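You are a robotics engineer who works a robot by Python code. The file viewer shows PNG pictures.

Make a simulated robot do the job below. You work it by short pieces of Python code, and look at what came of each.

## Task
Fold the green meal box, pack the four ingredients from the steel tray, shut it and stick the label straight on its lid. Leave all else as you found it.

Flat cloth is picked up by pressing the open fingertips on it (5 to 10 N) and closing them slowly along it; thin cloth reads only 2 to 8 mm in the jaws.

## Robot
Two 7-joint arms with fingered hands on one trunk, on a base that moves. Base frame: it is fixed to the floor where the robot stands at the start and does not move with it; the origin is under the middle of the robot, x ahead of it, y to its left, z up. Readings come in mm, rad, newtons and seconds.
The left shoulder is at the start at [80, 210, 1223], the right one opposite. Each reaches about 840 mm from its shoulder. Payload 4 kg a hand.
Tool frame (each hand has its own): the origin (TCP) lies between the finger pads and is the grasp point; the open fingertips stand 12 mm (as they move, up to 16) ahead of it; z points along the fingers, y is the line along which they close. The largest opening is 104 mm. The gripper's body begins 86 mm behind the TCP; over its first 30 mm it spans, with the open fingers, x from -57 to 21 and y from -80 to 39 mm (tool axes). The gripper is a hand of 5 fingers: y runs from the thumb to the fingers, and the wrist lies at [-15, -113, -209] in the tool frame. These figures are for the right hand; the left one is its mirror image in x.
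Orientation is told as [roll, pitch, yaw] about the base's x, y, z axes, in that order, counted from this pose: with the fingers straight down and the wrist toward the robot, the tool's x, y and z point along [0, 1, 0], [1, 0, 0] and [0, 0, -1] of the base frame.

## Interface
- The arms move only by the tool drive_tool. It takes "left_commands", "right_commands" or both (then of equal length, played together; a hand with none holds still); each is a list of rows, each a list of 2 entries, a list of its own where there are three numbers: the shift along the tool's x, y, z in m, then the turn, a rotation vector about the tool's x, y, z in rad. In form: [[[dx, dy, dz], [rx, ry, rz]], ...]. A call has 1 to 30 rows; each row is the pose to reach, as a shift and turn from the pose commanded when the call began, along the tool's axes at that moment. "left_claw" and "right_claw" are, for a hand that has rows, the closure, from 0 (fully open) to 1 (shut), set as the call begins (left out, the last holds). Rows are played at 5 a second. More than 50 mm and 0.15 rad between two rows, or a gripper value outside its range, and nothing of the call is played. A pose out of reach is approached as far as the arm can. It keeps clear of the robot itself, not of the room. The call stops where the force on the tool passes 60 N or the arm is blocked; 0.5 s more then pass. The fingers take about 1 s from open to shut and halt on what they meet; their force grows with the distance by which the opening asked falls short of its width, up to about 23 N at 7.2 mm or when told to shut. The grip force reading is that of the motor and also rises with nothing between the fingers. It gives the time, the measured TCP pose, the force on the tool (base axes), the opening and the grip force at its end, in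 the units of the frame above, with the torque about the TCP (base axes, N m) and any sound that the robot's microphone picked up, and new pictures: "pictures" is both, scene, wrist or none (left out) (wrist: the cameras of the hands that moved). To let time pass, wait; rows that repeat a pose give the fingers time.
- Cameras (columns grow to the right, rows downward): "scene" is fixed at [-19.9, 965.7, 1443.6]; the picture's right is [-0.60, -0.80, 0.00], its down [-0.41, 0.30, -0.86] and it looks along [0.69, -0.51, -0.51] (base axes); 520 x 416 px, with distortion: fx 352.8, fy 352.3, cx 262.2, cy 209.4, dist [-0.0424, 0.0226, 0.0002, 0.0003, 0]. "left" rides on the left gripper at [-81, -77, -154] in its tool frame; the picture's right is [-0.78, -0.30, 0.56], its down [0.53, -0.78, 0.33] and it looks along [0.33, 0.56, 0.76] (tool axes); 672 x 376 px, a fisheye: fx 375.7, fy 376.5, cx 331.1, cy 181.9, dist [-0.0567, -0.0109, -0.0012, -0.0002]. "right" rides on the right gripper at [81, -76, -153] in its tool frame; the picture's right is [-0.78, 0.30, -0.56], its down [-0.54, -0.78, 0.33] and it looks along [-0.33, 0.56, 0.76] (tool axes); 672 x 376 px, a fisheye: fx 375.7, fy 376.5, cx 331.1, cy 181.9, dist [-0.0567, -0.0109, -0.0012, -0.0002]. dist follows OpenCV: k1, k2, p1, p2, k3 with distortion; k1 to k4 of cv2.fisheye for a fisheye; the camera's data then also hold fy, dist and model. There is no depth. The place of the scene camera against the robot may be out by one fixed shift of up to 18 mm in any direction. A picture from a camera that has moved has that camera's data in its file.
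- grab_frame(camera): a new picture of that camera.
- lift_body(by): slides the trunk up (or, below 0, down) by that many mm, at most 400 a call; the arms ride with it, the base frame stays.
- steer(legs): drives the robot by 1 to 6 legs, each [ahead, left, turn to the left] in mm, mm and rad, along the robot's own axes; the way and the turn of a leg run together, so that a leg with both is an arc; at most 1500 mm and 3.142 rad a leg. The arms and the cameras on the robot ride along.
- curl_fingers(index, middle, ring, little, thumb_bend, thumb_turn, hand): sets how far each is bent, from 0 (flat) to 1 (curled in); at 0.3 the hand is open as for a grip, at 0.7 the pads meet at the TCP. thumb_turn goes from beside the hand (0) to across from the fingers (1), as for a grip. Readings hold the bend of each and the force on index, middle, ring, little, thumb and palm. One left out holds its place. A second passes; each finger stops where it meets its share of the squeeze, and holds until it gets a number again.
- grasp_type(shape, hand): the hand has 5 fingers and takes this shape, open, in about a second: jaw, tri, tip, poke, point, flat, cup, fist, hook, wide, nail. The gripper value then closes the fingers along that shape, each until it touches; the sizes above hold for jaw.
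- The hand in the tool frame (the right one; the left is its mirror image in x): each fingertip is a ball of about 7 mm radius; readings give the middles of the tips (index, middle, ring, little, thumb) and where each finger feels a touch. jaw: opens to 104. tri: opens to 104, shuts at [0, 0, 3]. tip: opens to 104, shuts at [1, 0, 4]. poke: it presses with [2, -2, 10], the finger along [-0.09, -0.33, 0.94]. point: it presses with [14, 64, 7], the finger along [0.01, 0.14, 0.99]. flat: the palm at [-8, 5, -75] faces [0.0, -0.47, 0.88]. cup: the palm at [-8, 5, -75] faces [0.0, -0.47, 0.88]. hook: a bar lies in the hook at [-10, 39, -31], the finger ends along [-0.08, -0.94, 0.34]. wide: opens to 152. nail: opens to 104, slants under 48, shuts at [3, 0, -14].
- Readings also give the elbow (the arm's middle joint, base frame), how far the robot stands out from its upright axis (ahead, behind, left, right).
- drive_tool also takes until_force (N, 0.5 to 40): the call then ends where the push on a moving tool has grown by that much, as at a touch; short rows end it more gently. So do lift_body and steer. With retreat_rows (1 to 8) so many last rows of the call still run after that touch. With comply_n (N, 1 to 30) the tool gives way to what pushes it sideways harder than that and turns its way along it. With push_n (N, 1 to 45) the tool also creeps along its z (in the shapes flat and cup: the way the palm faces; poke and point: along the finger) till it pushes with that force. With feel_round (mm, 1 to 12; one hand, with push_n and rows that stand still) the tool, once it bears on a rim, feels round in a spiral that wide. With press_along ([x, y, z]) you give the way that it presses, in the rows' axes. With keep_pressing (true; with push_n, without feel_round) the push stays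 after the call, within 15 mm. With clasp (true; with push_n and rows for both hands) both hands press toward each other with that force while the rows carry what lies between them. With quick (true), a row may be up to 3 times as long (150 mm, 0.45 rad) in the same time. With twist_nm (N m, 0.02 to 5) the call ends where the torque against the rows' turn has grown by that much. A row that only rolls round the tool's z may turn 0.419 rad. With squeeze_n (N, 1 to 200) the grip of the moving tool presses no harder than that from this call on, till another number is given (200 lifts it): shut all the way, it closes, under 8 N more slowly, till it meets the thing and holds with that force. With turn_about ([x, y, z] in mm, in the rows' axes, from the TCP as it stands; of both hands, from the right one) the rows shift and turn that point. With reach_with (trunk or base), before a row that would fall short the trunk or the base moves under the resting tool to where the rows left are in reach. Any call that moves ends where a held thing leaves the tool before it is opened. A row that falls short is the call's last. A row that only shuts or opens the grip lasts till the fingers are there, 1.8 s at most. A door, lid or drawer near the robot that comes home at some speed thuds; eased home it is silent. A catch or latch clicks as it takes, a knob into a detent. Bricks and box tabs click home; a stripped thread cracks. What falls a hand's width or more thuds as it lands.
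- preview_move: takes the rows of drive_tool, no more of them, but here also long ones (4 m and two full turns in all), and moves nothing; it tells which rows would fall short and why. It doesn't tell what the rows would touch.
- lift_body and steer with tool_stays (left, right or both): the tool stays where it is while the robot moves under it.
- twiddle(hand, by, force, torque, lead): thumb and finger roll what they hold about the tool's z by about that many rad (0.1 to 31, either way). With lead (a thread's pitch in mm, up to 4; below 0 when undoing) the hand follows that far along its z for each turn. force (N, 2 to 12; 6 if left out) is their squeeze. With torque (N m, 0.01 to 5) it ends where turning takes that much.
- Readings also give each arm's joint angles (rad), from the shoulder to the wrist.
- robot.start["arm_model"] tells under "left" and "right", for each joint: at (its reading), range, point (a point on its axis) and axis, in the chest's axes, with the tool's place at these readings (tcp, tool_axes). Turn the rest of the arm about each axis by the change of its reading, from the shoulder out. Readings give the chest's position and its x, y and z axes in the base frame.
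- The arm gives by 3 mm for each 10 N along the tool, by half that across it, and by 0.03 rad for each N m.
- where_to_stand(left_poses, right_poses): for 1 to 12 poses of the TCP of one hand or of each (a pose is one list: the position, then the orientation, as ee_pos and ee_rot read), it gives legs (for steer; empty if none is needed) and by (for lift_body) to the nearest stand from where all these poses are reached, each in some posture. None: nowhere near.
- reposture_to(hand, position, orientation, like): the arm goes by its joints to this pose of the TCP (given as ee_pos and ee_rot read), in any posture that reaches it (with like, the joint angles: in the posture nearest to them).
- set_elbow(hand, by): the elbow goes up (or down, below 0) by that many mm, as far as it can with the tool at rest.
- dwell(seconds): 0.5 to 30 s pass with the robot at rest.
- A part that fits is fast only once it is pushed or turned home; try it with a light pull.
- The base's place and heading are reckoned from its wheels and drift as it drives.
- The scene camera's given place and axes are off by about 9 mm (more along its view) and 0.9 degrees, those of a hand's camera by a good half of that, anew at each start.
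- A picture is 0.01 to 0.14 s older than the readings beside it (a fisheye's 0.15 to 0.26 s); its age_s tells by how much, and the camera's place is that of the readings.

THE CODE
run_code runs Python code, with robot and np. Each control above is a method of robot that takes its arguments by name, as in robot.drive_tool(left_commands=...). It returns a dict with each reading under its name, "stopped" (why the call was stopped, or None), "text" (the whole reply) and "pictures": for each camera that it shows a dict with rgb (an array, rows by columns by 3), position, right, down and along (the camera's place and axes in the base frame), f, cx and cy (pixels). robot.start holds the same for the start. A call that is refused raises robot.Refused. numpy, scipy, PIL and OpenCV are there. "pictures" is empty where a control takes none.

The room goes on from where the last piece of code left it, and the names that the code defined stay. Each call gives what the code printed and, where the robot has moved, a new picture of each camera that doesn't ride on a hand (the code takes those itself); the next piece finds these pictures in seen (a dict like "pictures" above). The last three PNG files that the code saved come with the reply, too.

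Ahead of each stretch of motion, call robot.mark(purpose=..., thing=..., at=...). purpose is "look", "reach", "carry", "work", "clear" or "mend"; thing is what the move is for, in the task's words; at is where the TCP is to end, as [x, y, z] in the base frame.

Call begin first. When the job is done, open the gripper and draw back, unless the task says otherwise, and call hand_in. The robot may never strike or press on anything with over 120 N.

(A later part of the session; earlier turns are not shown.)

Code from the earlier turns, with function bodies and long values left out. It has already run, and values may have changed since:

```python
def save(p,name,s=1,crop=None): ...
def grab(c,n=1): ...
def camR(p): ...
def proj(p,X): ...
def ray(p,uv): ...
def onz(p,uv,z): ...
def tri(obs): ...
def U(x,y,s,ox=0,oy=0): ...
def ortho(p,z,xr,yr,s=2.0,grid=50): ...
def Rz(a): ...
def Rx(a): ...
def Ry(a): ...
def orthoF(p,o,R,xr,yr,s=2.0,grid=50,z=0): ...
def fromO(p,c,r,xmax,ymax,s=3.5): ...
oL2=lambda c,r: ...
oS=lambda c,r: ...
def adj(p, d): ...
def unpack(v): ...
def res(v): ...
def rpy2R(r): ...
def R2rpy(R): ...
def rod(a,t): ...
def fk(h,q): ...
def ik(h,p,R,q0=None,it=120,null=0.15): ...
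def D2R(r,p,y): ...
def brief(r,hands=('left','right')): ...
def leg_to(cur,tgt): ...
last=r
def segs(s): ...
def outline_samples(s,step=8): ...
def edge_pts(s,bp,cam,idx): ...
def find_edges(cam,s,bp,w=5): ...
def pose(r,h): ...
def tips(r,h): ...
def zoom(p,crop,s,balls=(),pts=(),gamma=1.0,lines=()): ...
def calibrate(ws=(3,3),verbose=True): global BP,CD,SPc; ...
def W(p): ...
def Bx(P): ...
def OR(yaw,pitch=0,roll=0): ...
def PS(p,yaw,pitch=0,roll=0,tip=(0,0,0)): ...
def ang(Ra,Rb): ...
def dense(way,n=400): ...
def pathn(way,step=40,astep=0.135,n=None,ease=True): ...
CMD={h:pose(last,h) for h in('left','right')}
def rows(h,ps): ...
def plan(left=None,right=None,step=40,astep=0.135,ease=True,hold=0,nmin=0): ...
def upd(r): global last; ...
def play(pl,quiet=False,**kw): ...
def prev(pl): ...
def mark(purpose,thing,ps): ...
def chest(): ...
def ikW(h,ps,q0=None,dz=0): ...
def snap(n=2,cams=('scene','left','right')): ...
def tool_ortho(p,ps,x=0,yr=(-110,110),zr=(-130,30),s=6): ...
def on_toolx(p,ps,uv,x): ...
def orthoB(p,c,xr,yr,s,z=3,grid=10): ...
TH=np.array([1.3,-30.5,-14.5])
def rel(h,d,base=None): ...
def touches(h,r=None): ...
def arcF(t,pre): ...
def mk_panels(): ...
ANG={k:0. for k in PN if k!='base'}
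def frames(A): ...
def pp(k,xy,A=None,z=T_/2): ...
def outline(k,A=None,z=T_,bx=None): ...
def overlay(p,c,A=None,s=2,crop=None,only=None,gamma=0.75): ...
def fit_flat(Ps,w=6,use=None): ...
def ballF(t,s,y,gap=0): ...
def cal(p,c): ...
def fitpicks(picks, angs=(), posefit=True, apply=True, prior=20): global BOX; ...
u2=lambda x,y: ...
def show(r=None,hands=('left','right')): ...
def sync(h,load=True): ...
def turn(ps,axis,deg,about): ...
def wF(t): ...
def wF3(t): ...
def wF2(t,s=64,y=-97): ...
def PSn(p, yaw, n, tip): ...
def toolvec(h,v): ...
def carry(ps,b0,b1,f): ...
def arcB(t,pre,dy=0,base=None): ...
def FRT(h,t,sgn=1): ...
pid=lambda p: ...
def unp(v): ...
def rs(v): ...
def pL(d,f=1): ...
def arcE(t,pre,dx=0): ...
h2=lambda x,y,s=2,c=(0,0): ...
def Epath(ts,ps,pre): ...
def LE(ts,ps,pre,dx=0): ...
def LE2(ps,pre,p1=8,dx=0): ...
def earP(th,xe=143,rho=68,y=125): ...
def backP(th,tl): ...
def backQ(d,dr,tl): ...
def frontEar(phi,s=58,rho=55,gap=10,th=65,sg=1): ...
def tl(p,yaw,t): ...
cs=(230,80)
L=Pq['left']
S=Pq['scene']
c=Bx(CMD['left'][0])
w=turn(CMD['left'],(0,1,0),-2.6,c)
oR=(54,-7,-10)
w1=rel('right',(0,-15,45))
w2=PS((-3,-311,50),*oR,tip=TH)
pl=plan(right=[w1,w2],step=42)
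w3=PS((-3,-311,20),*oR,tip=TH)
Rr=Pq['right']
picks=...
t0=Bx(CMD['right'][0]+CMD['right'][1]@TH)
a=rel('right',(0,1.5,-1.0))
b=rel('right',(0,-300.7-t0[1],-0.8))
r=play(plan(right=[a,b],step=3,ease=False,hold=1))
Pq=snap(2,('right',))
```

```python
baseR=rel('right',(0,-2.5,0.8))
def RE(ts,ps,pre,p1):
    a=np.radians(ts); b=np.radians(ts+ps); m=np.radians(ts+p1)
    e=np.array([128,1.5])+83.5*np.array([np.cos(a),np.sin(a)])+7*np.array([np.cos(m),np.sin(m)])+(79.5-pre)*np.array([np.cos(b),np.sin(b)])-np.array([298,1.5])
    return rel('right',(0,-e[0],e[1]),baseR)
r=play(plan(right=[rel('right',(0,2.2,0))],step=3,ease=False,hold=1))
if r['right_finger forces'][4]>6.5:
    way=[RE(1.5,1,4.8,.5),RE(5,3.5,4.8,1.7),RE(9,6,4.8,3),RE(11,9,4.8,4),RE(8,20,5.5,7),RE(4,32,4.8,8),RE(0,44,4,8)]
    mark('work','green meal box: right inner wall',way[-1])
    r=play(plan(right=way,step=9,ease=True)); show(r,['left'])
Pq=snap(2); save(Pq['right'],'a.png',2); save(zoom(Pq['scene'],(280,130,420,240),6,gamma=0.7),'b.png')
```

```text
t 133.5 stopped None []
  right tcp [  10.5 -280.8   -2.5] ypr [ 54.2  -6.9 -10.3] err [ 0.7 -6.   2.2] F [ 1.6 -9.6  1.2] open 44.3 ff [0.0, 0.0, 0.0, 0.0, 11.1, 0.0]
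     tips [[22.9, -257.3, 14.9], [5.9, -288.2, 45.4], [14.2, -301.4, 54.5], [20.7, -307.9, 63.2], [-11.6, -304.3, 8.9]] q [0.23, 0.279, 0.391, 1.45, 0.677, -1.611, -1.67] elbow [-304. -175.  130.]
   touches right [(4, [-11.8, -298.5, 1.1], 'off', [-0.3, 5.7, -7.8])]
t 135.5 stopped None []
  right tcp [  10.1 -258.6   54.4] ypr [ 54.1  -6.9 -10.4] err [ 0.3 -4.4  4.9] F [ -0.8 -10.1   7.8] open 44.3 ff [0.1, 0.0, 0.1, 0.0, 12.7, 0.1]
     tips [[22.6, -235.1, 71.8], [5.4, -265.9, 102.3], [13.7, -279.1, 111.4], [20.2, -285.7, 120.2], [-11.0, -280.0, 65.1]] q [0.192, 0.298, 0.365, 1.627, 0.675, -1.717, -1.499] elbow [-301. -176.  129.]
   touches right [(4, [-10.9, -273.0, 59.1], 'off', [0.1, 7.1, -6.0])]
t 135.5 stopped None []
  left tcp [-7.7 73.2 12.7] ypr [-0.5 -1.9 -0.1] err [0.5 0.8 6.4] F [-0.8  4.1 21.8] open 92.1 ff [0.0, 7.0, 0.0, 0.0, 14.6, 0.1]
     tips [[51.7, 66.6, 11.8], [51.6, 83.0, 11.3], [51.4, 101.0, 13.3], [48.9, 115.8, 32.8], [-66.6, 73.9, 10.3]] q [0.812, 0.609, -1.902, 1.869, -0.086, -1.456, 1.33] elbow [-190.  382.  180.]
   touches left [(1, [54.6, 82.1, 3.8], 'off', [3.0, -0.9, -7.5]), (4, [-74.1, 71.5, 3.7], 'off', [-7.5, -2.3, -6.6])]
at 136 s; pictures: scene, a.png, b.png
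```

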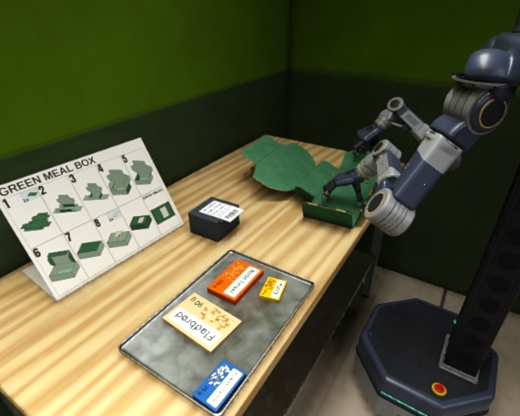

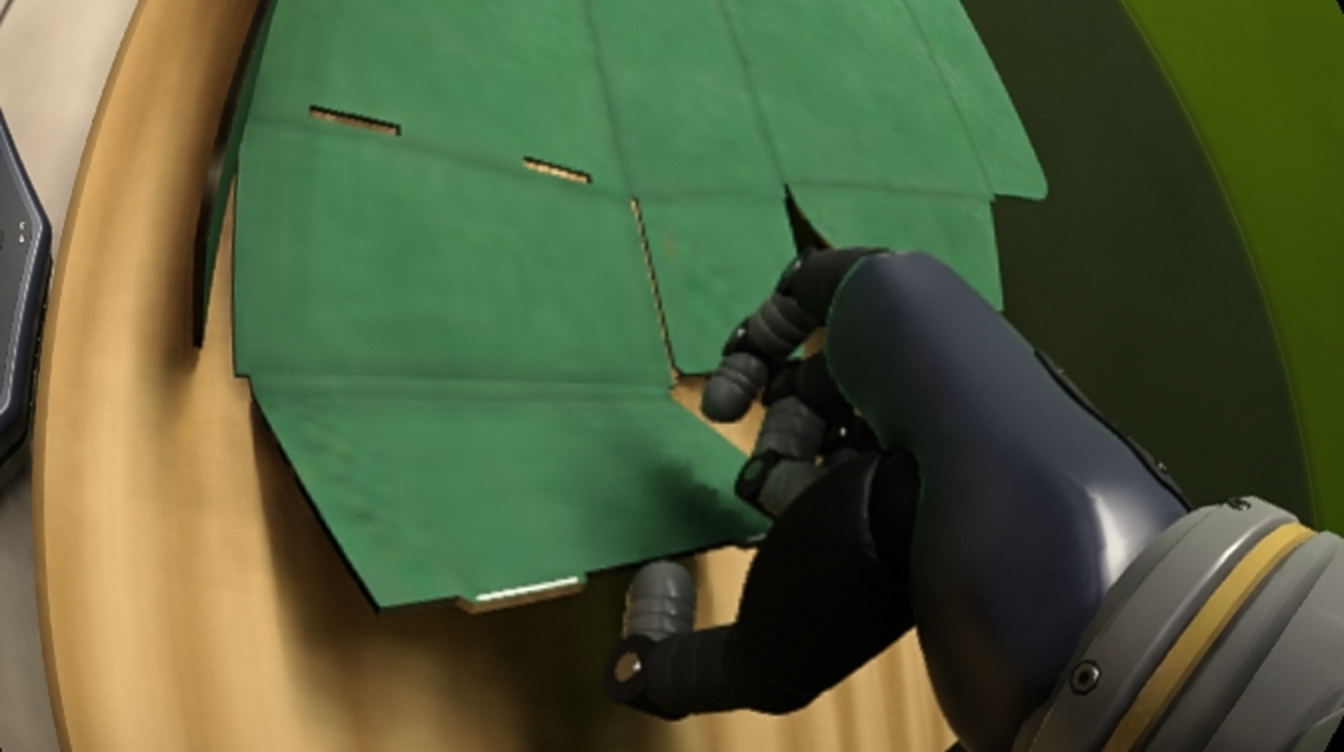

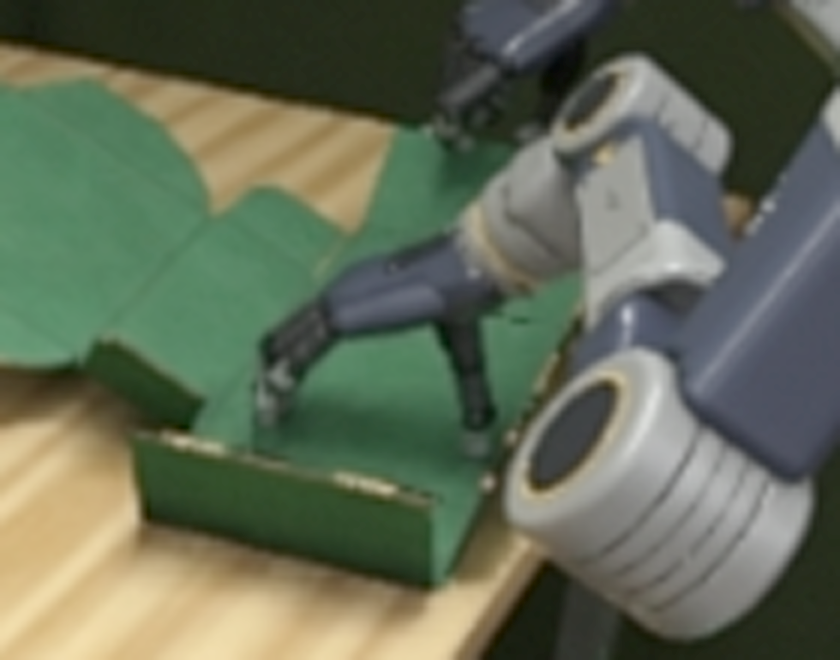

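```python
way=[RE(0,50,3.7,8),RE(0,60,3.1,10),RE(0,72,2.8,12),RE(0,84,2.7,14),RE(0,96,2.7,15),RE(0,108,2.7,15),RE(0,118,2.8,18),RE(0,128,3,22),RE(0,138,3.2,26)]
mark('work','green meal box: right inner wall',way[-1])
pl=plan(right=way,step=12.5,ease=True); prev(pl)
r=play(pl)
Pq=snap(2); save(Pq['right'],'a.png',2)
print(Bx(np.array(chest()[0])), last.get('chest'))
TJ=np.array([0,-59,2.]); 
for p,yw in (((-135,-205,60),45),((-112,-197,24),45),((-20,-135,45),75),((118,-212,10),90),((0,-228,8),90)):
    q,ep,er,pts=ikW('right',PS(p,yw,-33,0,tip=TJ)); print(p,np.round(q,2),round(ep,1),pts[3].round(0),pts[5].round(0))
```

```text
12 rows: every row is in reach
t 138.6 stopped None []
  right tcp [   7.6 -144.2   52.1] ypr [ 54.2  -7.2 -10.2] err [-2.2 -1.6  1.9] F [-0.1 -1.5  1. ] open 45.1 ff [0.0, 0.0, 0.0, 0.0, 1.0, 0.1]
     tips [[20.0, -120.7, 69.6], [2.9, -151.7, 99.9], [11.2, -164.9, 109.0], [17.7, -171.6, 117.7], [-14.6, -167.1, 62.7]] q [-0.045, 0.113, 0.225, 1.81, 0.642, -1.484, -1.215] elbow [-351. -156.  122.]
   touches right [(4, [-15.5, -160.5, 55.1], 'off', [-0.9, 6.5, -7.6])]
[-420.78   56.39  423.2 ] None
(-135, -205, 60) [-0.44 -0.4   0.92  1.95  1.5  -1.37 -1.36] 0.0 [-497. -187.  152.] [-238. -329.  208.]
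(-112, -197, 24) [-0.41 -0.33  0.83  1.82  1.44 -1.33 -1.45] 0.0 [-478. -178.  143.] [-215. -321.  172.]
(-20, -135, 45) [ 0.81  0.31 -0.7   1.47  1.42 -1.59 -1.43] 0.0 [-335. -230.  133.] [ -47. -294.  193.]
(118, -212, 10) [ 0.27  1.09  0.3   0.05  0.79 -1.76 -2.12] 5.2 [-130. -254.  268.] [ 126. -370.  161.]
(0, -228, 8) [ 0.77  0.66 -0.76  0.91  1.61 -1.81 -1.81] 0.1 [-273. -305.  178.] [  15. -389.  156.]
at 139 s; pictures: scene, a.png
```

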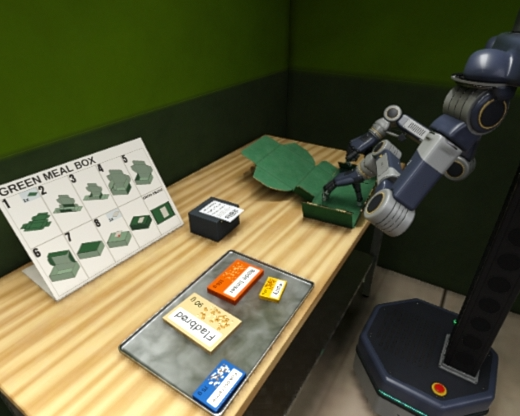

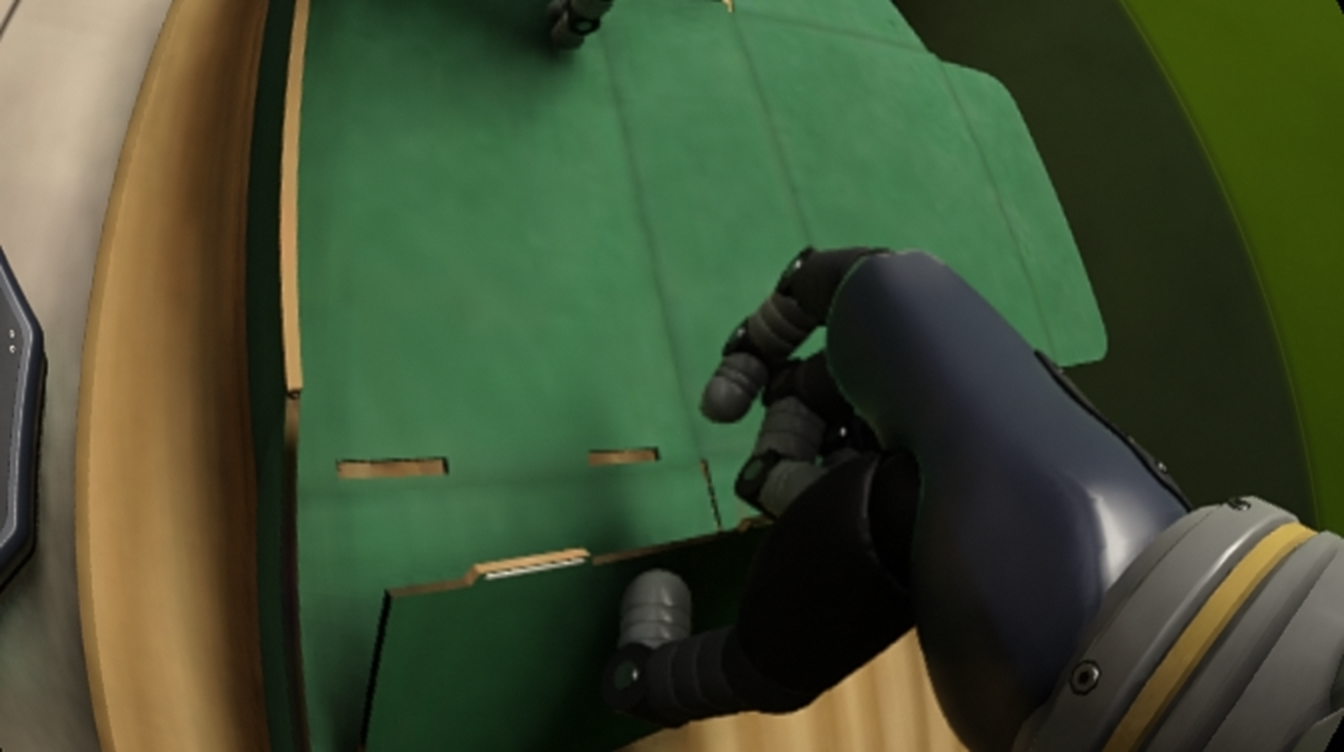

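```python
Rr=Pq['right']; ANG['front']=70
picks=[('right',Rr,'base',(45.5,-121.3),3,h2(624,456)),('right',Rr,'base',(-45.5,-121.3),3,h2(392,467)),('right',Rr,'front',(-169.4,-125),1.5,h2(293,391)),('right',Rr,'lid',(340,-117.5),3,h2(1052,363))][:3]
bx,A=fitpicks(picks,('front',),apply=True,prior=5)
save(overlay(Rr,'right',s=2,only=['base','front','efR','back','lid','tuck','ebR']),'a.png'); save(overlay(Pq['left'],'left',s=2),'b.png')
for p,yw,pt in (((118,-212,10),70,-33),((118,-212,10),60,-33),((90,-100,70),70,-33),((0,-228,8),80,-45),((0,-136,65),90,-35),((0,-136,50),90,0)):
    q,ep,er,pts=ikW('right',PS(p,yw,pt,0,tip=TJ)); print(p,np.round(q,2),round(ep,1),pts[3].round(0),pts[5].round(0))
```

```text
shift [0.65 0.3 ] turn -0.10 {'front': 78.3} res [0.8 0.5 0. ]
(118, -212, 10) [ 0.38  0.77 -0.2   0.61  1.36 -1.54 -1.76] 0.0 [-201. -260.  195.] [  77. -368.  158.]
(118, -212, 10) [ 0.4   0.65 -0.18  0.81  1.34 -1.4  -1.63] 0.0 [-228. -247.  173.] [  51. -359.  158.]
(90, -100, 70) [ 0.38  0.57 -0.46  1.18  1.43 -1.35 -1.35] 0.0 [-246. -241.  161.] [  49. -256.  218.]
(0, -228, 8) [ 0.76  0.57 -0.53  0.85  1.65 -1.84 -1.83] 0.0 [-284. -283.  162.] [ -18. -416.  119.]
(0, -136, 65) [ 0.72  0.56 -0.8   1.25  1.66 -1.68 -1.52] 0.0 [-282. -282.  162.] [  15. -302.  207.]
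(0, -136, 50) [ 0.7   0.74 -1.22  1.47  1.29 -1.46 -1.14] 0.0 [-249. -320.  198.] [  15. -190.  261.]
at 139 s; pictures: a.png, b.png
```

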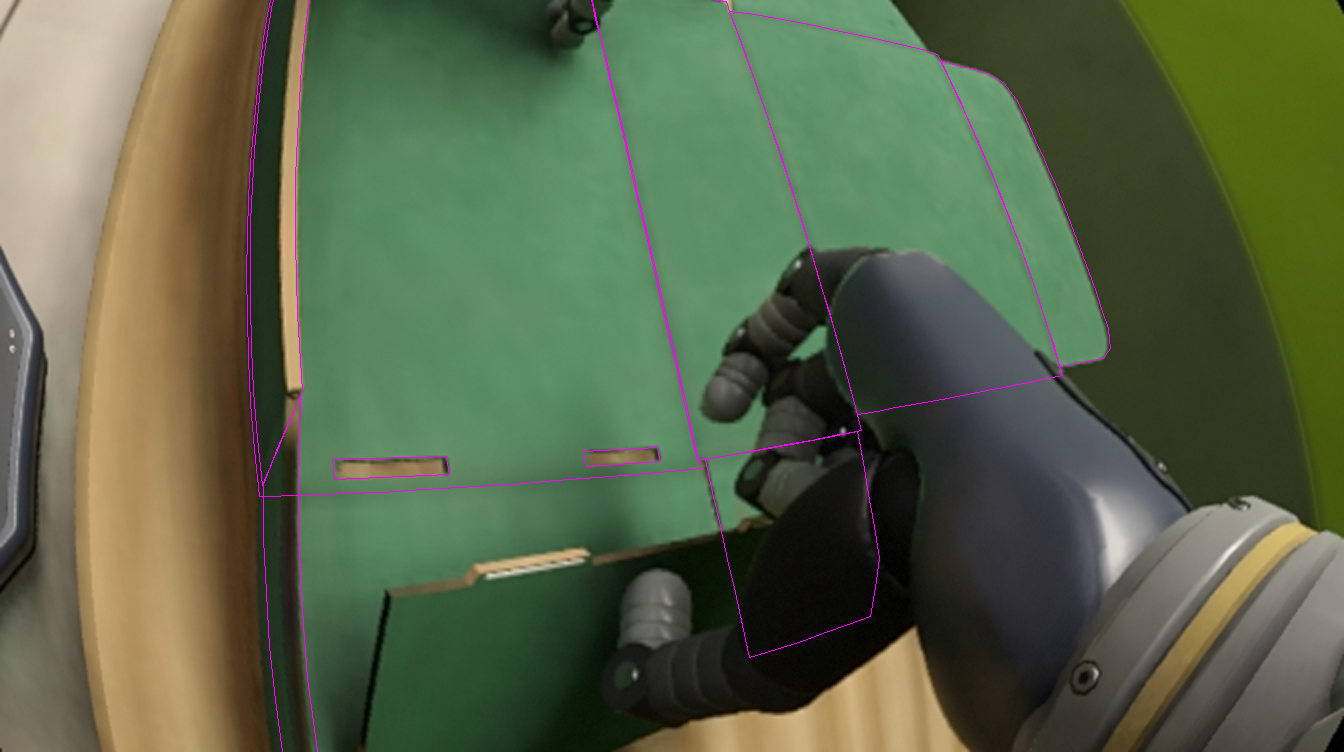

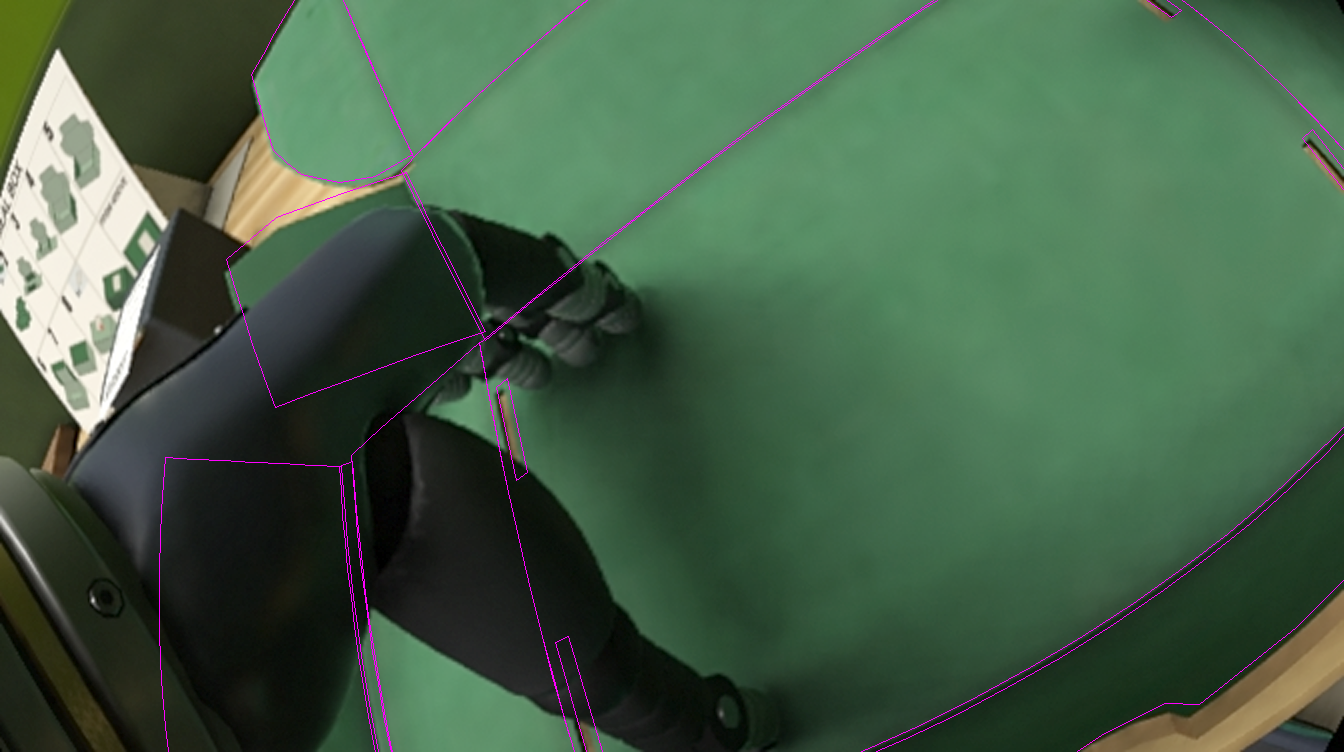

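```python
ANG['topR']=25; ANG['inR']=40; ANG['efR']=-3
sync('right',False)
w1=rel('right',(0,-14,28)); w2=PS((-45,-190,118),52,-15,-5,tip=TH); w3=PS((-124,-212,104),48,-30,0,tip=TJ)
mark('reach','green meal box: front right ear',w3)
pl=plan(right=[w1,w2,w3],step=42); prev(pl)
r=play(pl,quiet=True)
r=upd(robot.grasp_type(shape='jaw',hand='right')); show(r,['right'])
print(r['right_fingertips'])
Pq=snap(2); save(overlay(Pq['right'],'right',s=2),'a.png')
```

```text
6 rows: every row is in reach
t 141.3 stopped None []
  right tcp [ -86.6 -175.2  133. ] ypr [ 48.1 -30.1  -0.2] err [ 3.9 -0.4 -2.2] F [-0.5  0.5  1.2] open 95.5 ff [0.0, 0.0, 0.0, 0.1, 0.0, 0.0]
     tips [[-57.5, -132.6, 159.5], [-44.9, -145.8, 156.7], [-37.1, -160.4, 155.7], [-30.6, -178.5, 171.5], [-120.7, -212.7, 101.7]] q [0.215, -0.059, 0.482, 2.016, 1.251, -1.782, -1.234] elbow [-399. -143.  123.]
[[6.7, 57.5, 2.6], [-11.4, 54.9, 4.4], [-27.0, 49.5, 2.5], [-44.0, 49.5, -15.6], [0.4, -59.6, 1.7]]
at 141 s; pictures: scene, a.png
```

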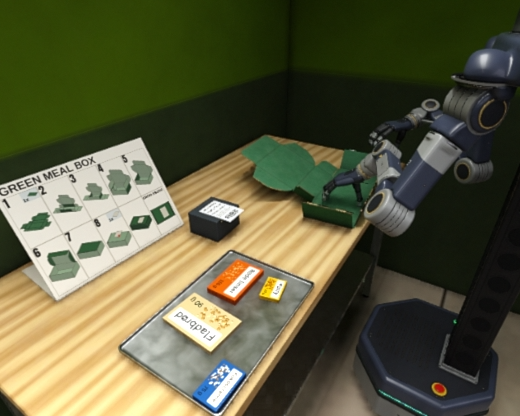

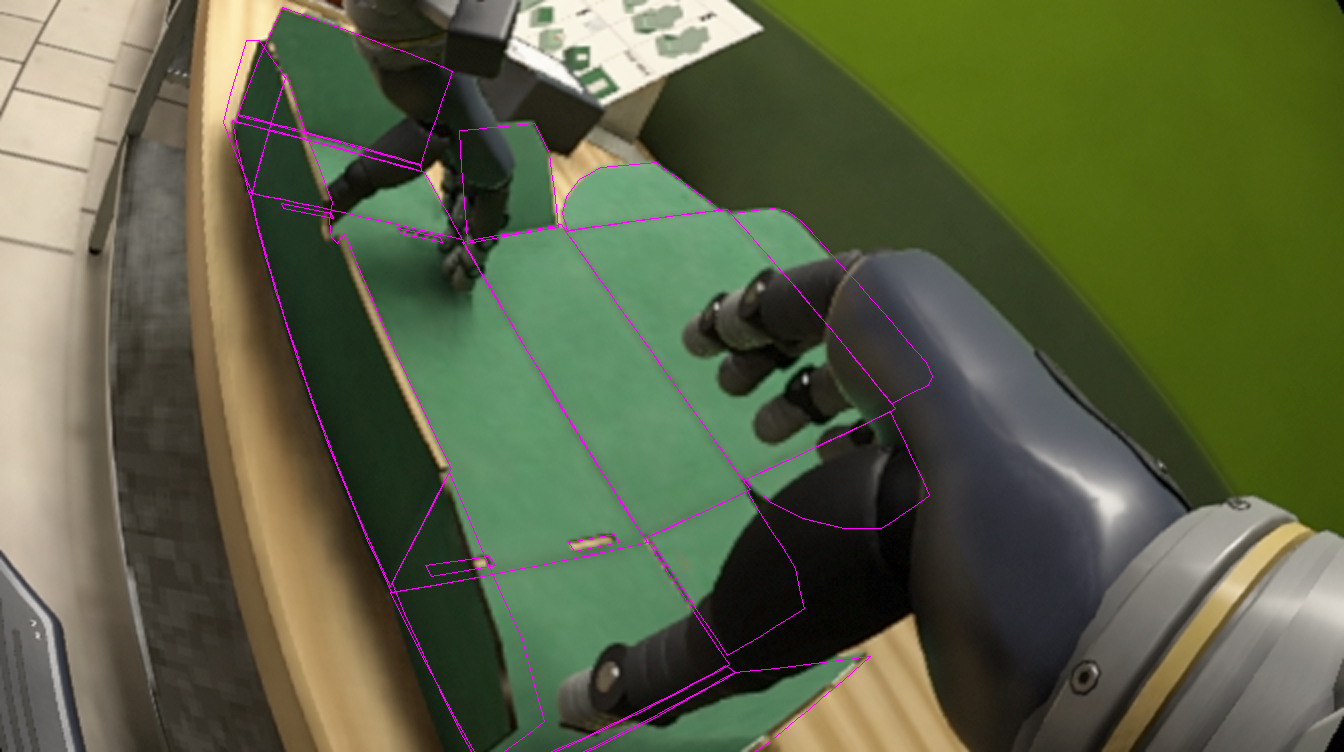

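```python
Rr=Pq['right']
bx,A=fitpicks([('right',Rr,'base',(45.5,-121.3),3,h2(592,543)),('right',Rr,'front',(-169.4,-125),1.5,h2(444,468)),('right',Rr,'efR',(-151.6,-206.5),1.5,h2(514,731)),('right',Rr,'inR',(81,-298),1.5,h2(866,656)),('right',Rr,'inL',(-81,298),1.5,h2(281,9))],('front','efR','inR'),prior=3)
sync('right',False); TJ=np.array([0.4,-59.6,1.7])
way=[PS((-130,-203,70),48,-32,0,tip=TJ),PS((-124,-197,38),48,-33,0,tip=TJ)]
for f,yw in ((-5,48),(15,50),(35,54),(55,58),(75,63),(95,68),(112,72),(128,75)):
    way.append(PS(frontEar(f,s=36,rho=68,gap=8.5,th=77+(4 if 0<f<70 else 0),sg=-1),yw,-33,0,tip=TJ))
for w in way: print(Bx(w[0]+w[1]@TJ).round(1))
mark('work','green meal box: front right ear',way[-1])
pl=plan(right=way,step=20); prev(pl)
r=play(pl); show(r,['left'])
Pq=snap(2); A_={**ANG,'efR':128}; save(overlay(Pq['right'],'right',A=A_,s=2),'a.png'); save(overlay(Pq['left'],'left',A=A_,s=2),'b.png')
```

```text
shift [-1.66 -0.65] turn -0.43 {'front': 79.1, 'efR': -8.1, 'inR': 42.8} res [0.5 0.2 0.5 1.2 1. ]
[-130. -203.   70.]
[-124. -197.   38.]
[-109.1 -192.    33.3]
[ -83.4 -192.9   38.5]
[ -61.  -185.6   42.1]
[ -42.4 -171.    45. ]
[ -33.2 -150.8   50.9]
[ -28.4 -127.5   52. ]
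[ -30.6 -107.4   51.5]
[-37.8 -89.8  49.8]
14 rows: every row is in reach
t 144.7 stopped None []
  right tcp [-26.  -41.5  87.1] ypr [ 75.3 -33.1  -0.3] err [-1.3  1.1  3.4] F [-0.8 -0.7 -0.8] open 95.9 ff [0.0, 0.0, 0.0, 0.0, 0.8, 0.1]
     tips [[-19.4, 8.0, 116.8], [-1.5, 6.7, 116.2], [12.8, -0.6, 119.3], [24.5, -15.6, 133.9], [-37.7, -88.4, 53.7]] q [-0.024, 0.134, 0.201, 1.634, 1.208, -1.67, -1.403] elbow [-338. -166.  124.]
   touches right [(4, [-41.0, -82.0, 52.7], 'off', [-3.3, 6.4, -1.1])]
t 144.7 stopped None []
  left tcp [-7.3 73.8 13. ] ypr [-0.2 -2.3 -0.3] err [0.5 1.1 6.7] F [-2.8  2.5 21.5] open 92.0 ff [0.0, 8.5, 0.0, 0.0, 13.5, 0.0]
     tips [[52.1, 67.6, 12.6], [51.9, 84.0, 12.0], [51.6, 102.0, 14.0], [48.8, 116.8, 33.4], [-67.0, 72.1, 10.8]] q [0.812, 0.609, -1.906, 1.873, -0.089, -1.454, 1.332] elbow [-193.  380.  180.]
   touches left [(1, [55.6, 84.2, 3.2], 'off', [3.7, 0.2, -8.8]), (4, [-74.3, 70.6, 2.8], 'off', [-7.3, -1.5, -8.0])]
at 145 s; pictures: scene, a.png, b.png
```

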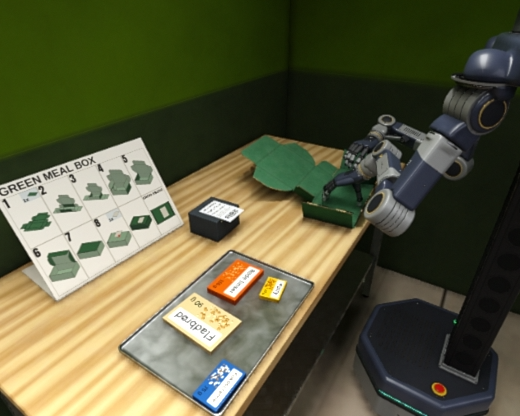

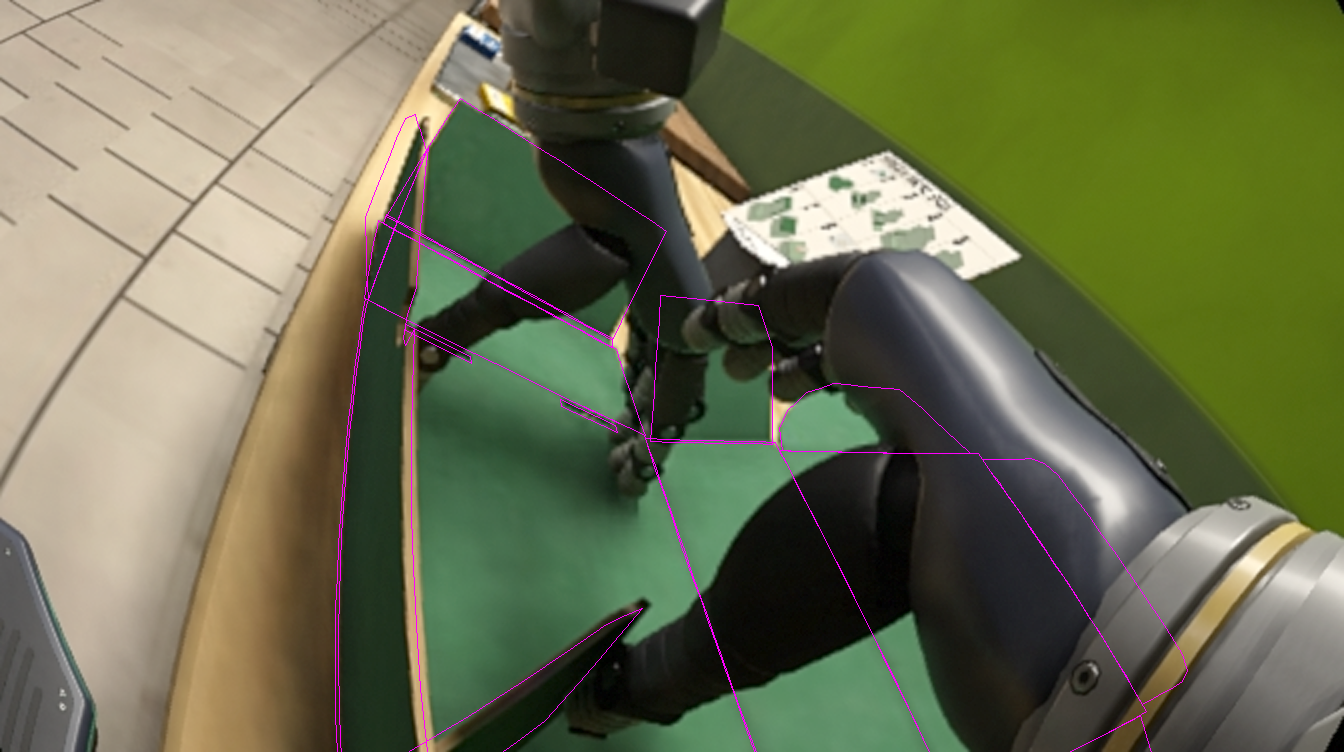

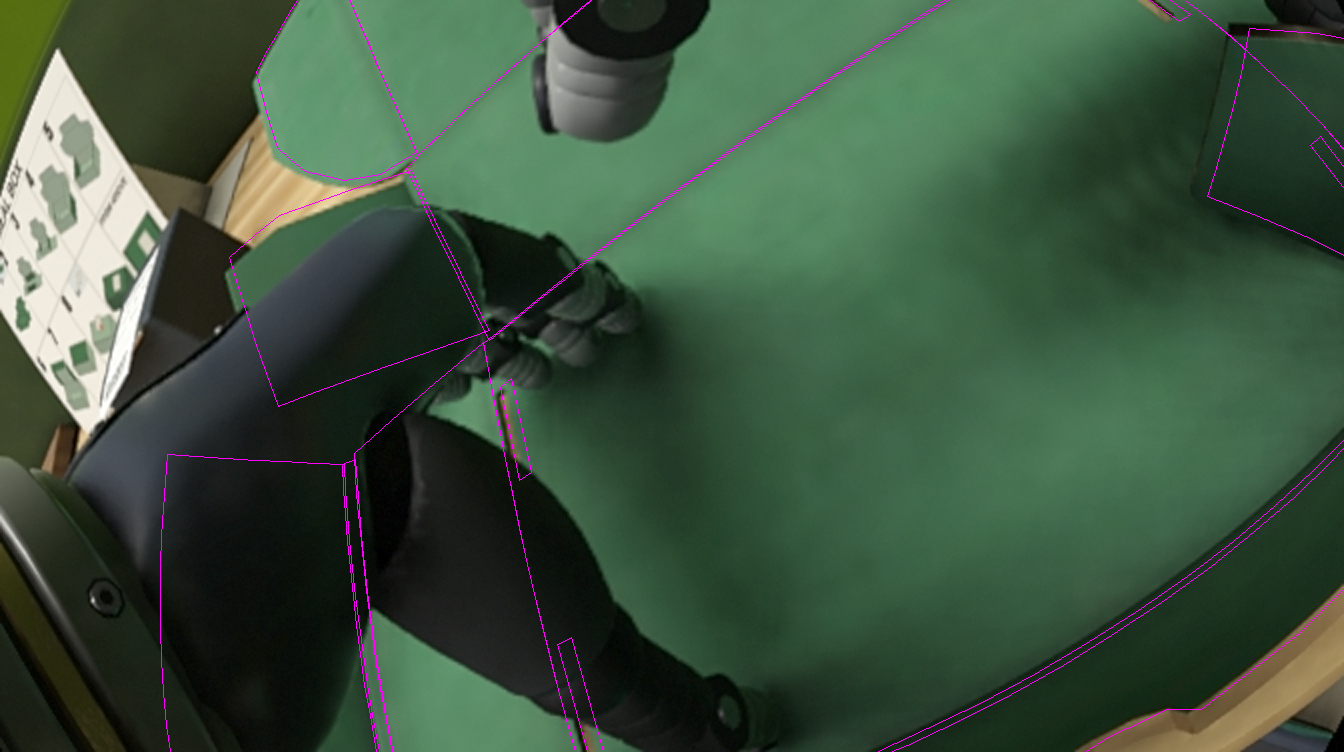

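```python
sync('right',False)
way=[PS((-8,-122,58),75,-33,0,tip=TJ),PS((40,-160,70),74,-33,0,tip=TJ),PS((110,-208,62),72,-33,0,tip=TJ),PS((127,-222,28),72,-33,0,tip=TJ)]
mark('reach','green meal box: back right ear',way[-1])
pl=plan(right=way,step=36); prev(pl)
r=play(pl)
Pq=snap(2); ANG['efR']=62; save(overlay(Pq['right'],'right',s=2),'a.png'); save(overlay(Pq['left'],'left',s=2),'b.png')
```

```text
8 rows: every row is in reach
t 146.9 stopped None []
  right tcp [ 143.  -175.4   57.1] ypr [ 71.8 -33.    0.5] err [ 0.5  0.1 -4.8] F [-0.7 -0.5  1. ] open 95.4 ff [0.0, 0.0, 0.0, 0.0, 0.0, 0.0]
     tips [[152.5, -126.4, 86.8], [170.4, -128.7, 86.0], [184.3, -136.7, 88.9], [195.4, -152.4, 103.3], [127.5, -221.4, 23.5]] q [0.26, 0.829, 0.211, 0.571, 1.035, -1.677, -1.798] elbow [-167. -233.  208.]
at 147 s; pictures: scene, a.png, b.png
```

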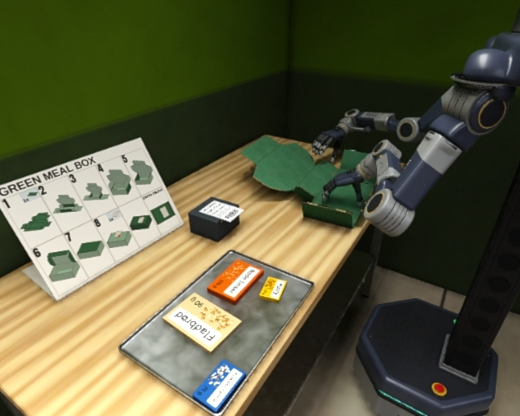

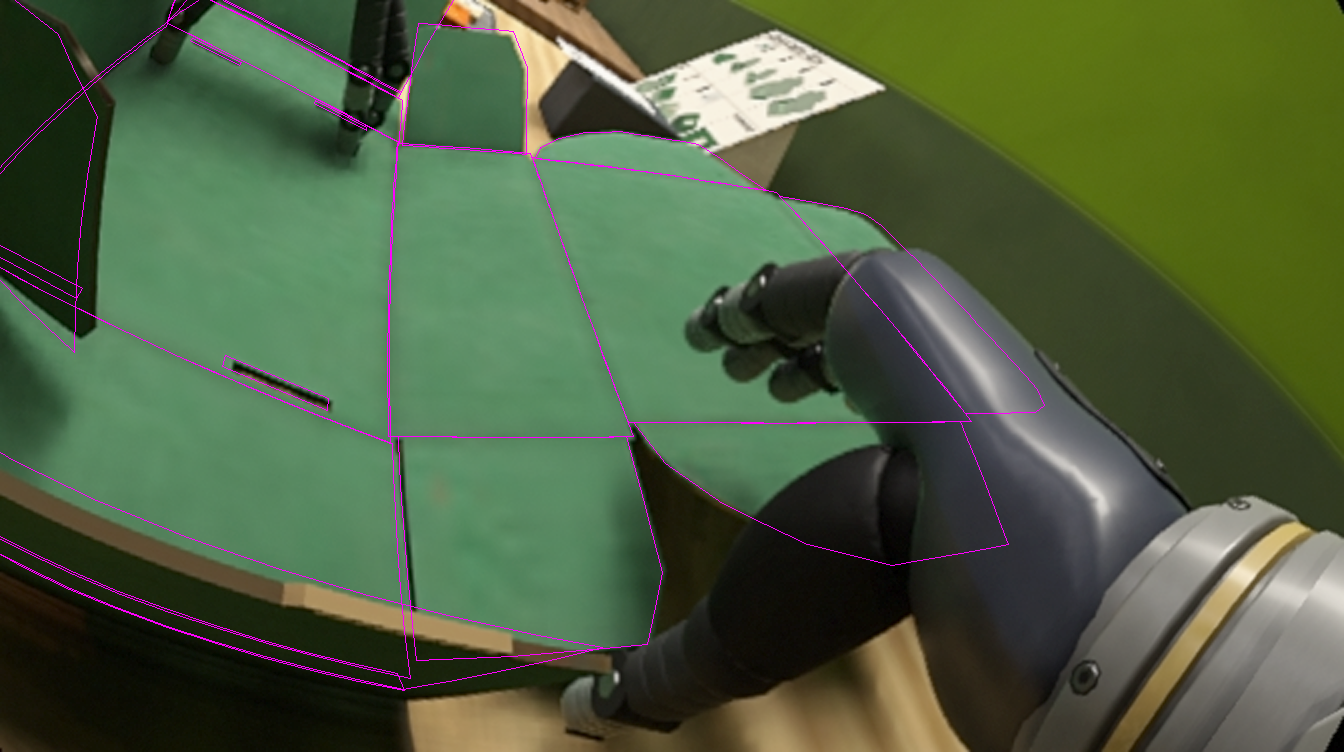

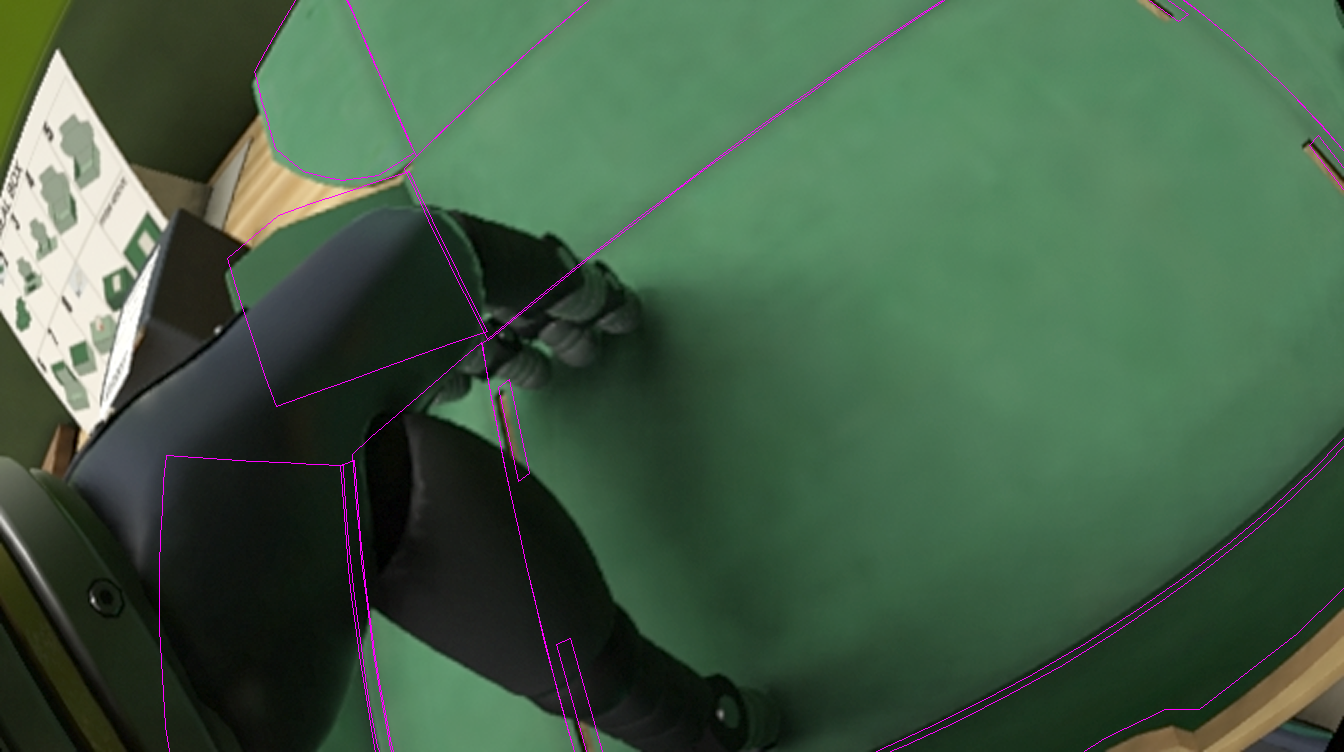

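```python
def backEar(phi,s,rho,off,th,sg):
    t=np.radians(th); f=np.radians(phi); a=np.array([np.cos(t),0,np.sin(t)]); n=np.array([-np.sin(t),0,np.cos(t)]); yv=np.array([0,sg*1.,0])
    return np.array([87,sg*125,1.5])+s*a+rho*(np.cos(f)*yv+np.sin(f)*n)+off*(np.sin(f)*yv-np.cos(f)*n)
ANG['efR']=67
sync('right',False)
spec=[(0,93,6,25.6),(0,85,5.5,25.6),(8,84.5,6,29),(20,83.5,7,32),(40,80,8.5,31),(60,74,8.5,29),(80,72,8.5,27),(100,72,8.5,25),(115,72,8.5,23),(128,72,8.5,22)]
way=[PS(backEar(f,42,rh,of,th,-1),72,-33,0,tip=TJ) for f,rh,of,th in spec]
for w in way: print(Bx(w[0]+w[1]@TJ).round(1))
mark('work','green meal box: back right ear',way[-1])
pl=plan(right=way[:4],step=8,ease=False); CMD0=CMD['right']; CMD['right']=pl['right'][-1]; pl2=plan(right=way[4:],step=17); CMD['right']=CMD0
pl={'right':pl['right']+pl2['right']}; prev(pl)
r=play(pl); show(r,['left'])
Pq=snap(2); A_={**ANG,'ebR':128}; save(overlay(Pq['right'],'right',A=A_,s=2),'a.png'); save(overlay(Pq['scene'],'scene',A=A_,s=4,crop=(230,80,450,270)),'b.png')
```

```text
[ 127.5 -218.    14.2]
[ 127.3 -210.    14.7]
[ 120.9 -209.5   27. ]
[ 111.  -205.9   42.4]
[  99.9 -191.7   61.6]
[  94.7 -169.4   74.2]
[  92.9 -145.9   82.4]
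[  94.5 -120.9   84.9]
[  98.8 -102.3   81.3]
[102.7 -87.4  74.7]
17 rows: every row is in reach
t 151.0 stopped None []
  right tcp [117.  -39.2 109.7] ypr [ 71.8 -32.9  -0.1] err [-1.3  1.7  1.1] F [-0.8  0.2  0.3] open 95.4 ff [0.1, 0.0, 0.0, 0.0, 0.0, 0.0]
     tips [[126.6, 9.9, 139.3], [144.4, 7.5, 138.6], [158.3, -0.5, 141.7], [169.1, -16.2, 156.2], [101.5, -85.7, 76.5]] q [-0.054, 0.571, 0.202, 1.155, 1.105, -1.555, -1.412] elbow [-218. -168.  160.]
t 151.0 stopped None []
  left tcp [-7.2 73.5 12.8] ypr [-0.3 -2.2 -0.3] err [0.6 0.8 6.5] F [-2.5  2.9 21.5] open 92.0 ff [0.0, 7.9, 0.0, 0.0, 13.9, 0.0]
     tips [[52.2, 67.2, 12.2], [52.0, 83.6, 11.6], [51.7, 101.6, 13.6], [49.1, 116.4, 33.0], [-67.6, 72.6, 10.4]] q [0.812, 0.609, -1.906, 1.873, -0.087, -1.454, 1.33] elbow [-193.  380.  180.]
   touches left [(1, [55.7, 84.5, 4.2], 'off', [3.7, 0.9, -7.4]), (4, [-74.1, 70.5, 3.3], 'off', [-6.5, -2.1, -7.1])]
at 151 s; pictures: scene, a.png, b.png
```

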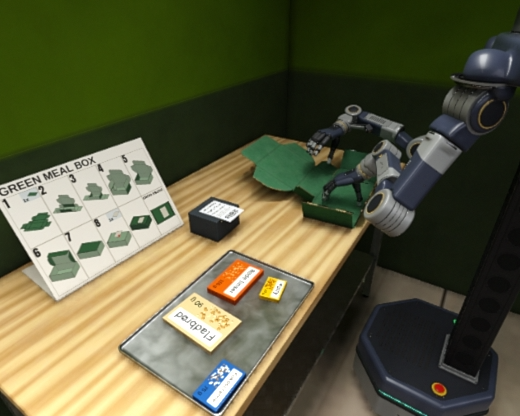

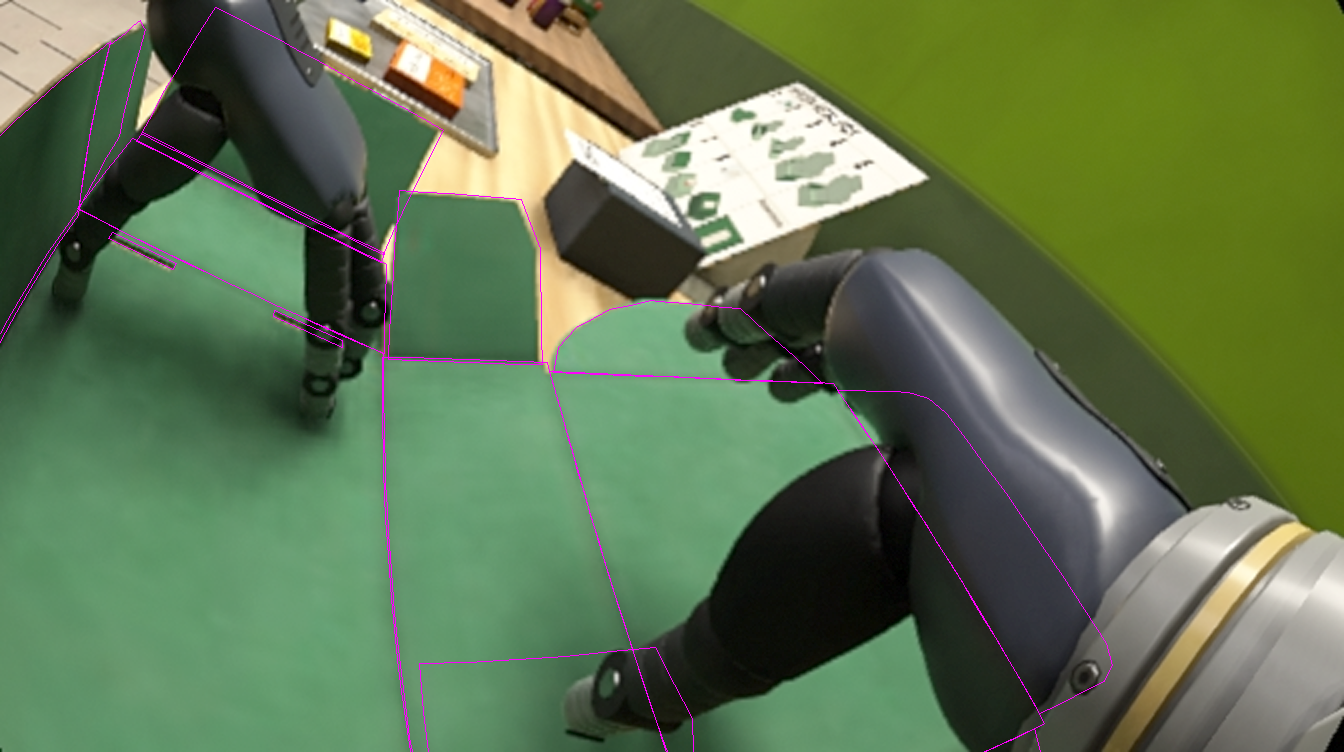

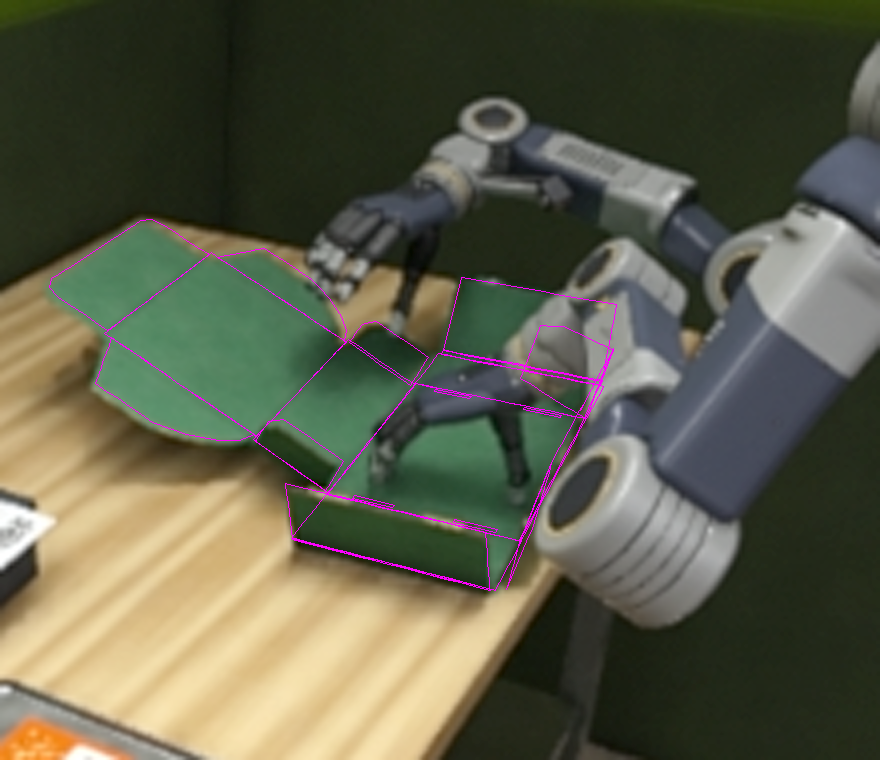

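```python
sync('right',False)
way=[PS((118,-195,66),72,-33,0,tip=TJ),PS((129,-224,34),72,-33,0,tip=TJ),PS((131,-221,13),72,-33,0,tip=TJ)]
mark('mend','green meal box: back right ear',way[-1])
r=play(plan(right=way,step=40),quiet=True)
sync('right',False); show(r,['right'])
Pq=snap(2,('right',)); save(overlay(Pq['right'],'right',s=4,crop=(160,180,400,376),only=['ebR','back','sideR']),'a.png')
```

```text
t 152.7 stopped None []
  right tcp [ 147.8 -175.6   46.2] ypr [ 72.  -33.2   0. ] err [0. 0. 0.] F [-0.6 -0.4 -0.5] open 95.4 ff [0.0, 0.0, 0.1, 0.1, 0.0, 0.0]
     tips [[157.2, -126.7, 76.1], [175.0, -129.0, 75.4], [188.9, -137.1, 78.4], [199.8, -152.8, 92.9], [132.6, -221.6, 11.8]] q [0.26, 0.853, 0.232, 0.49, 1.016, -1.646, -1.854] elbow [-164. -237.  213.]
at 153 s; pictures: scene, a.png
```

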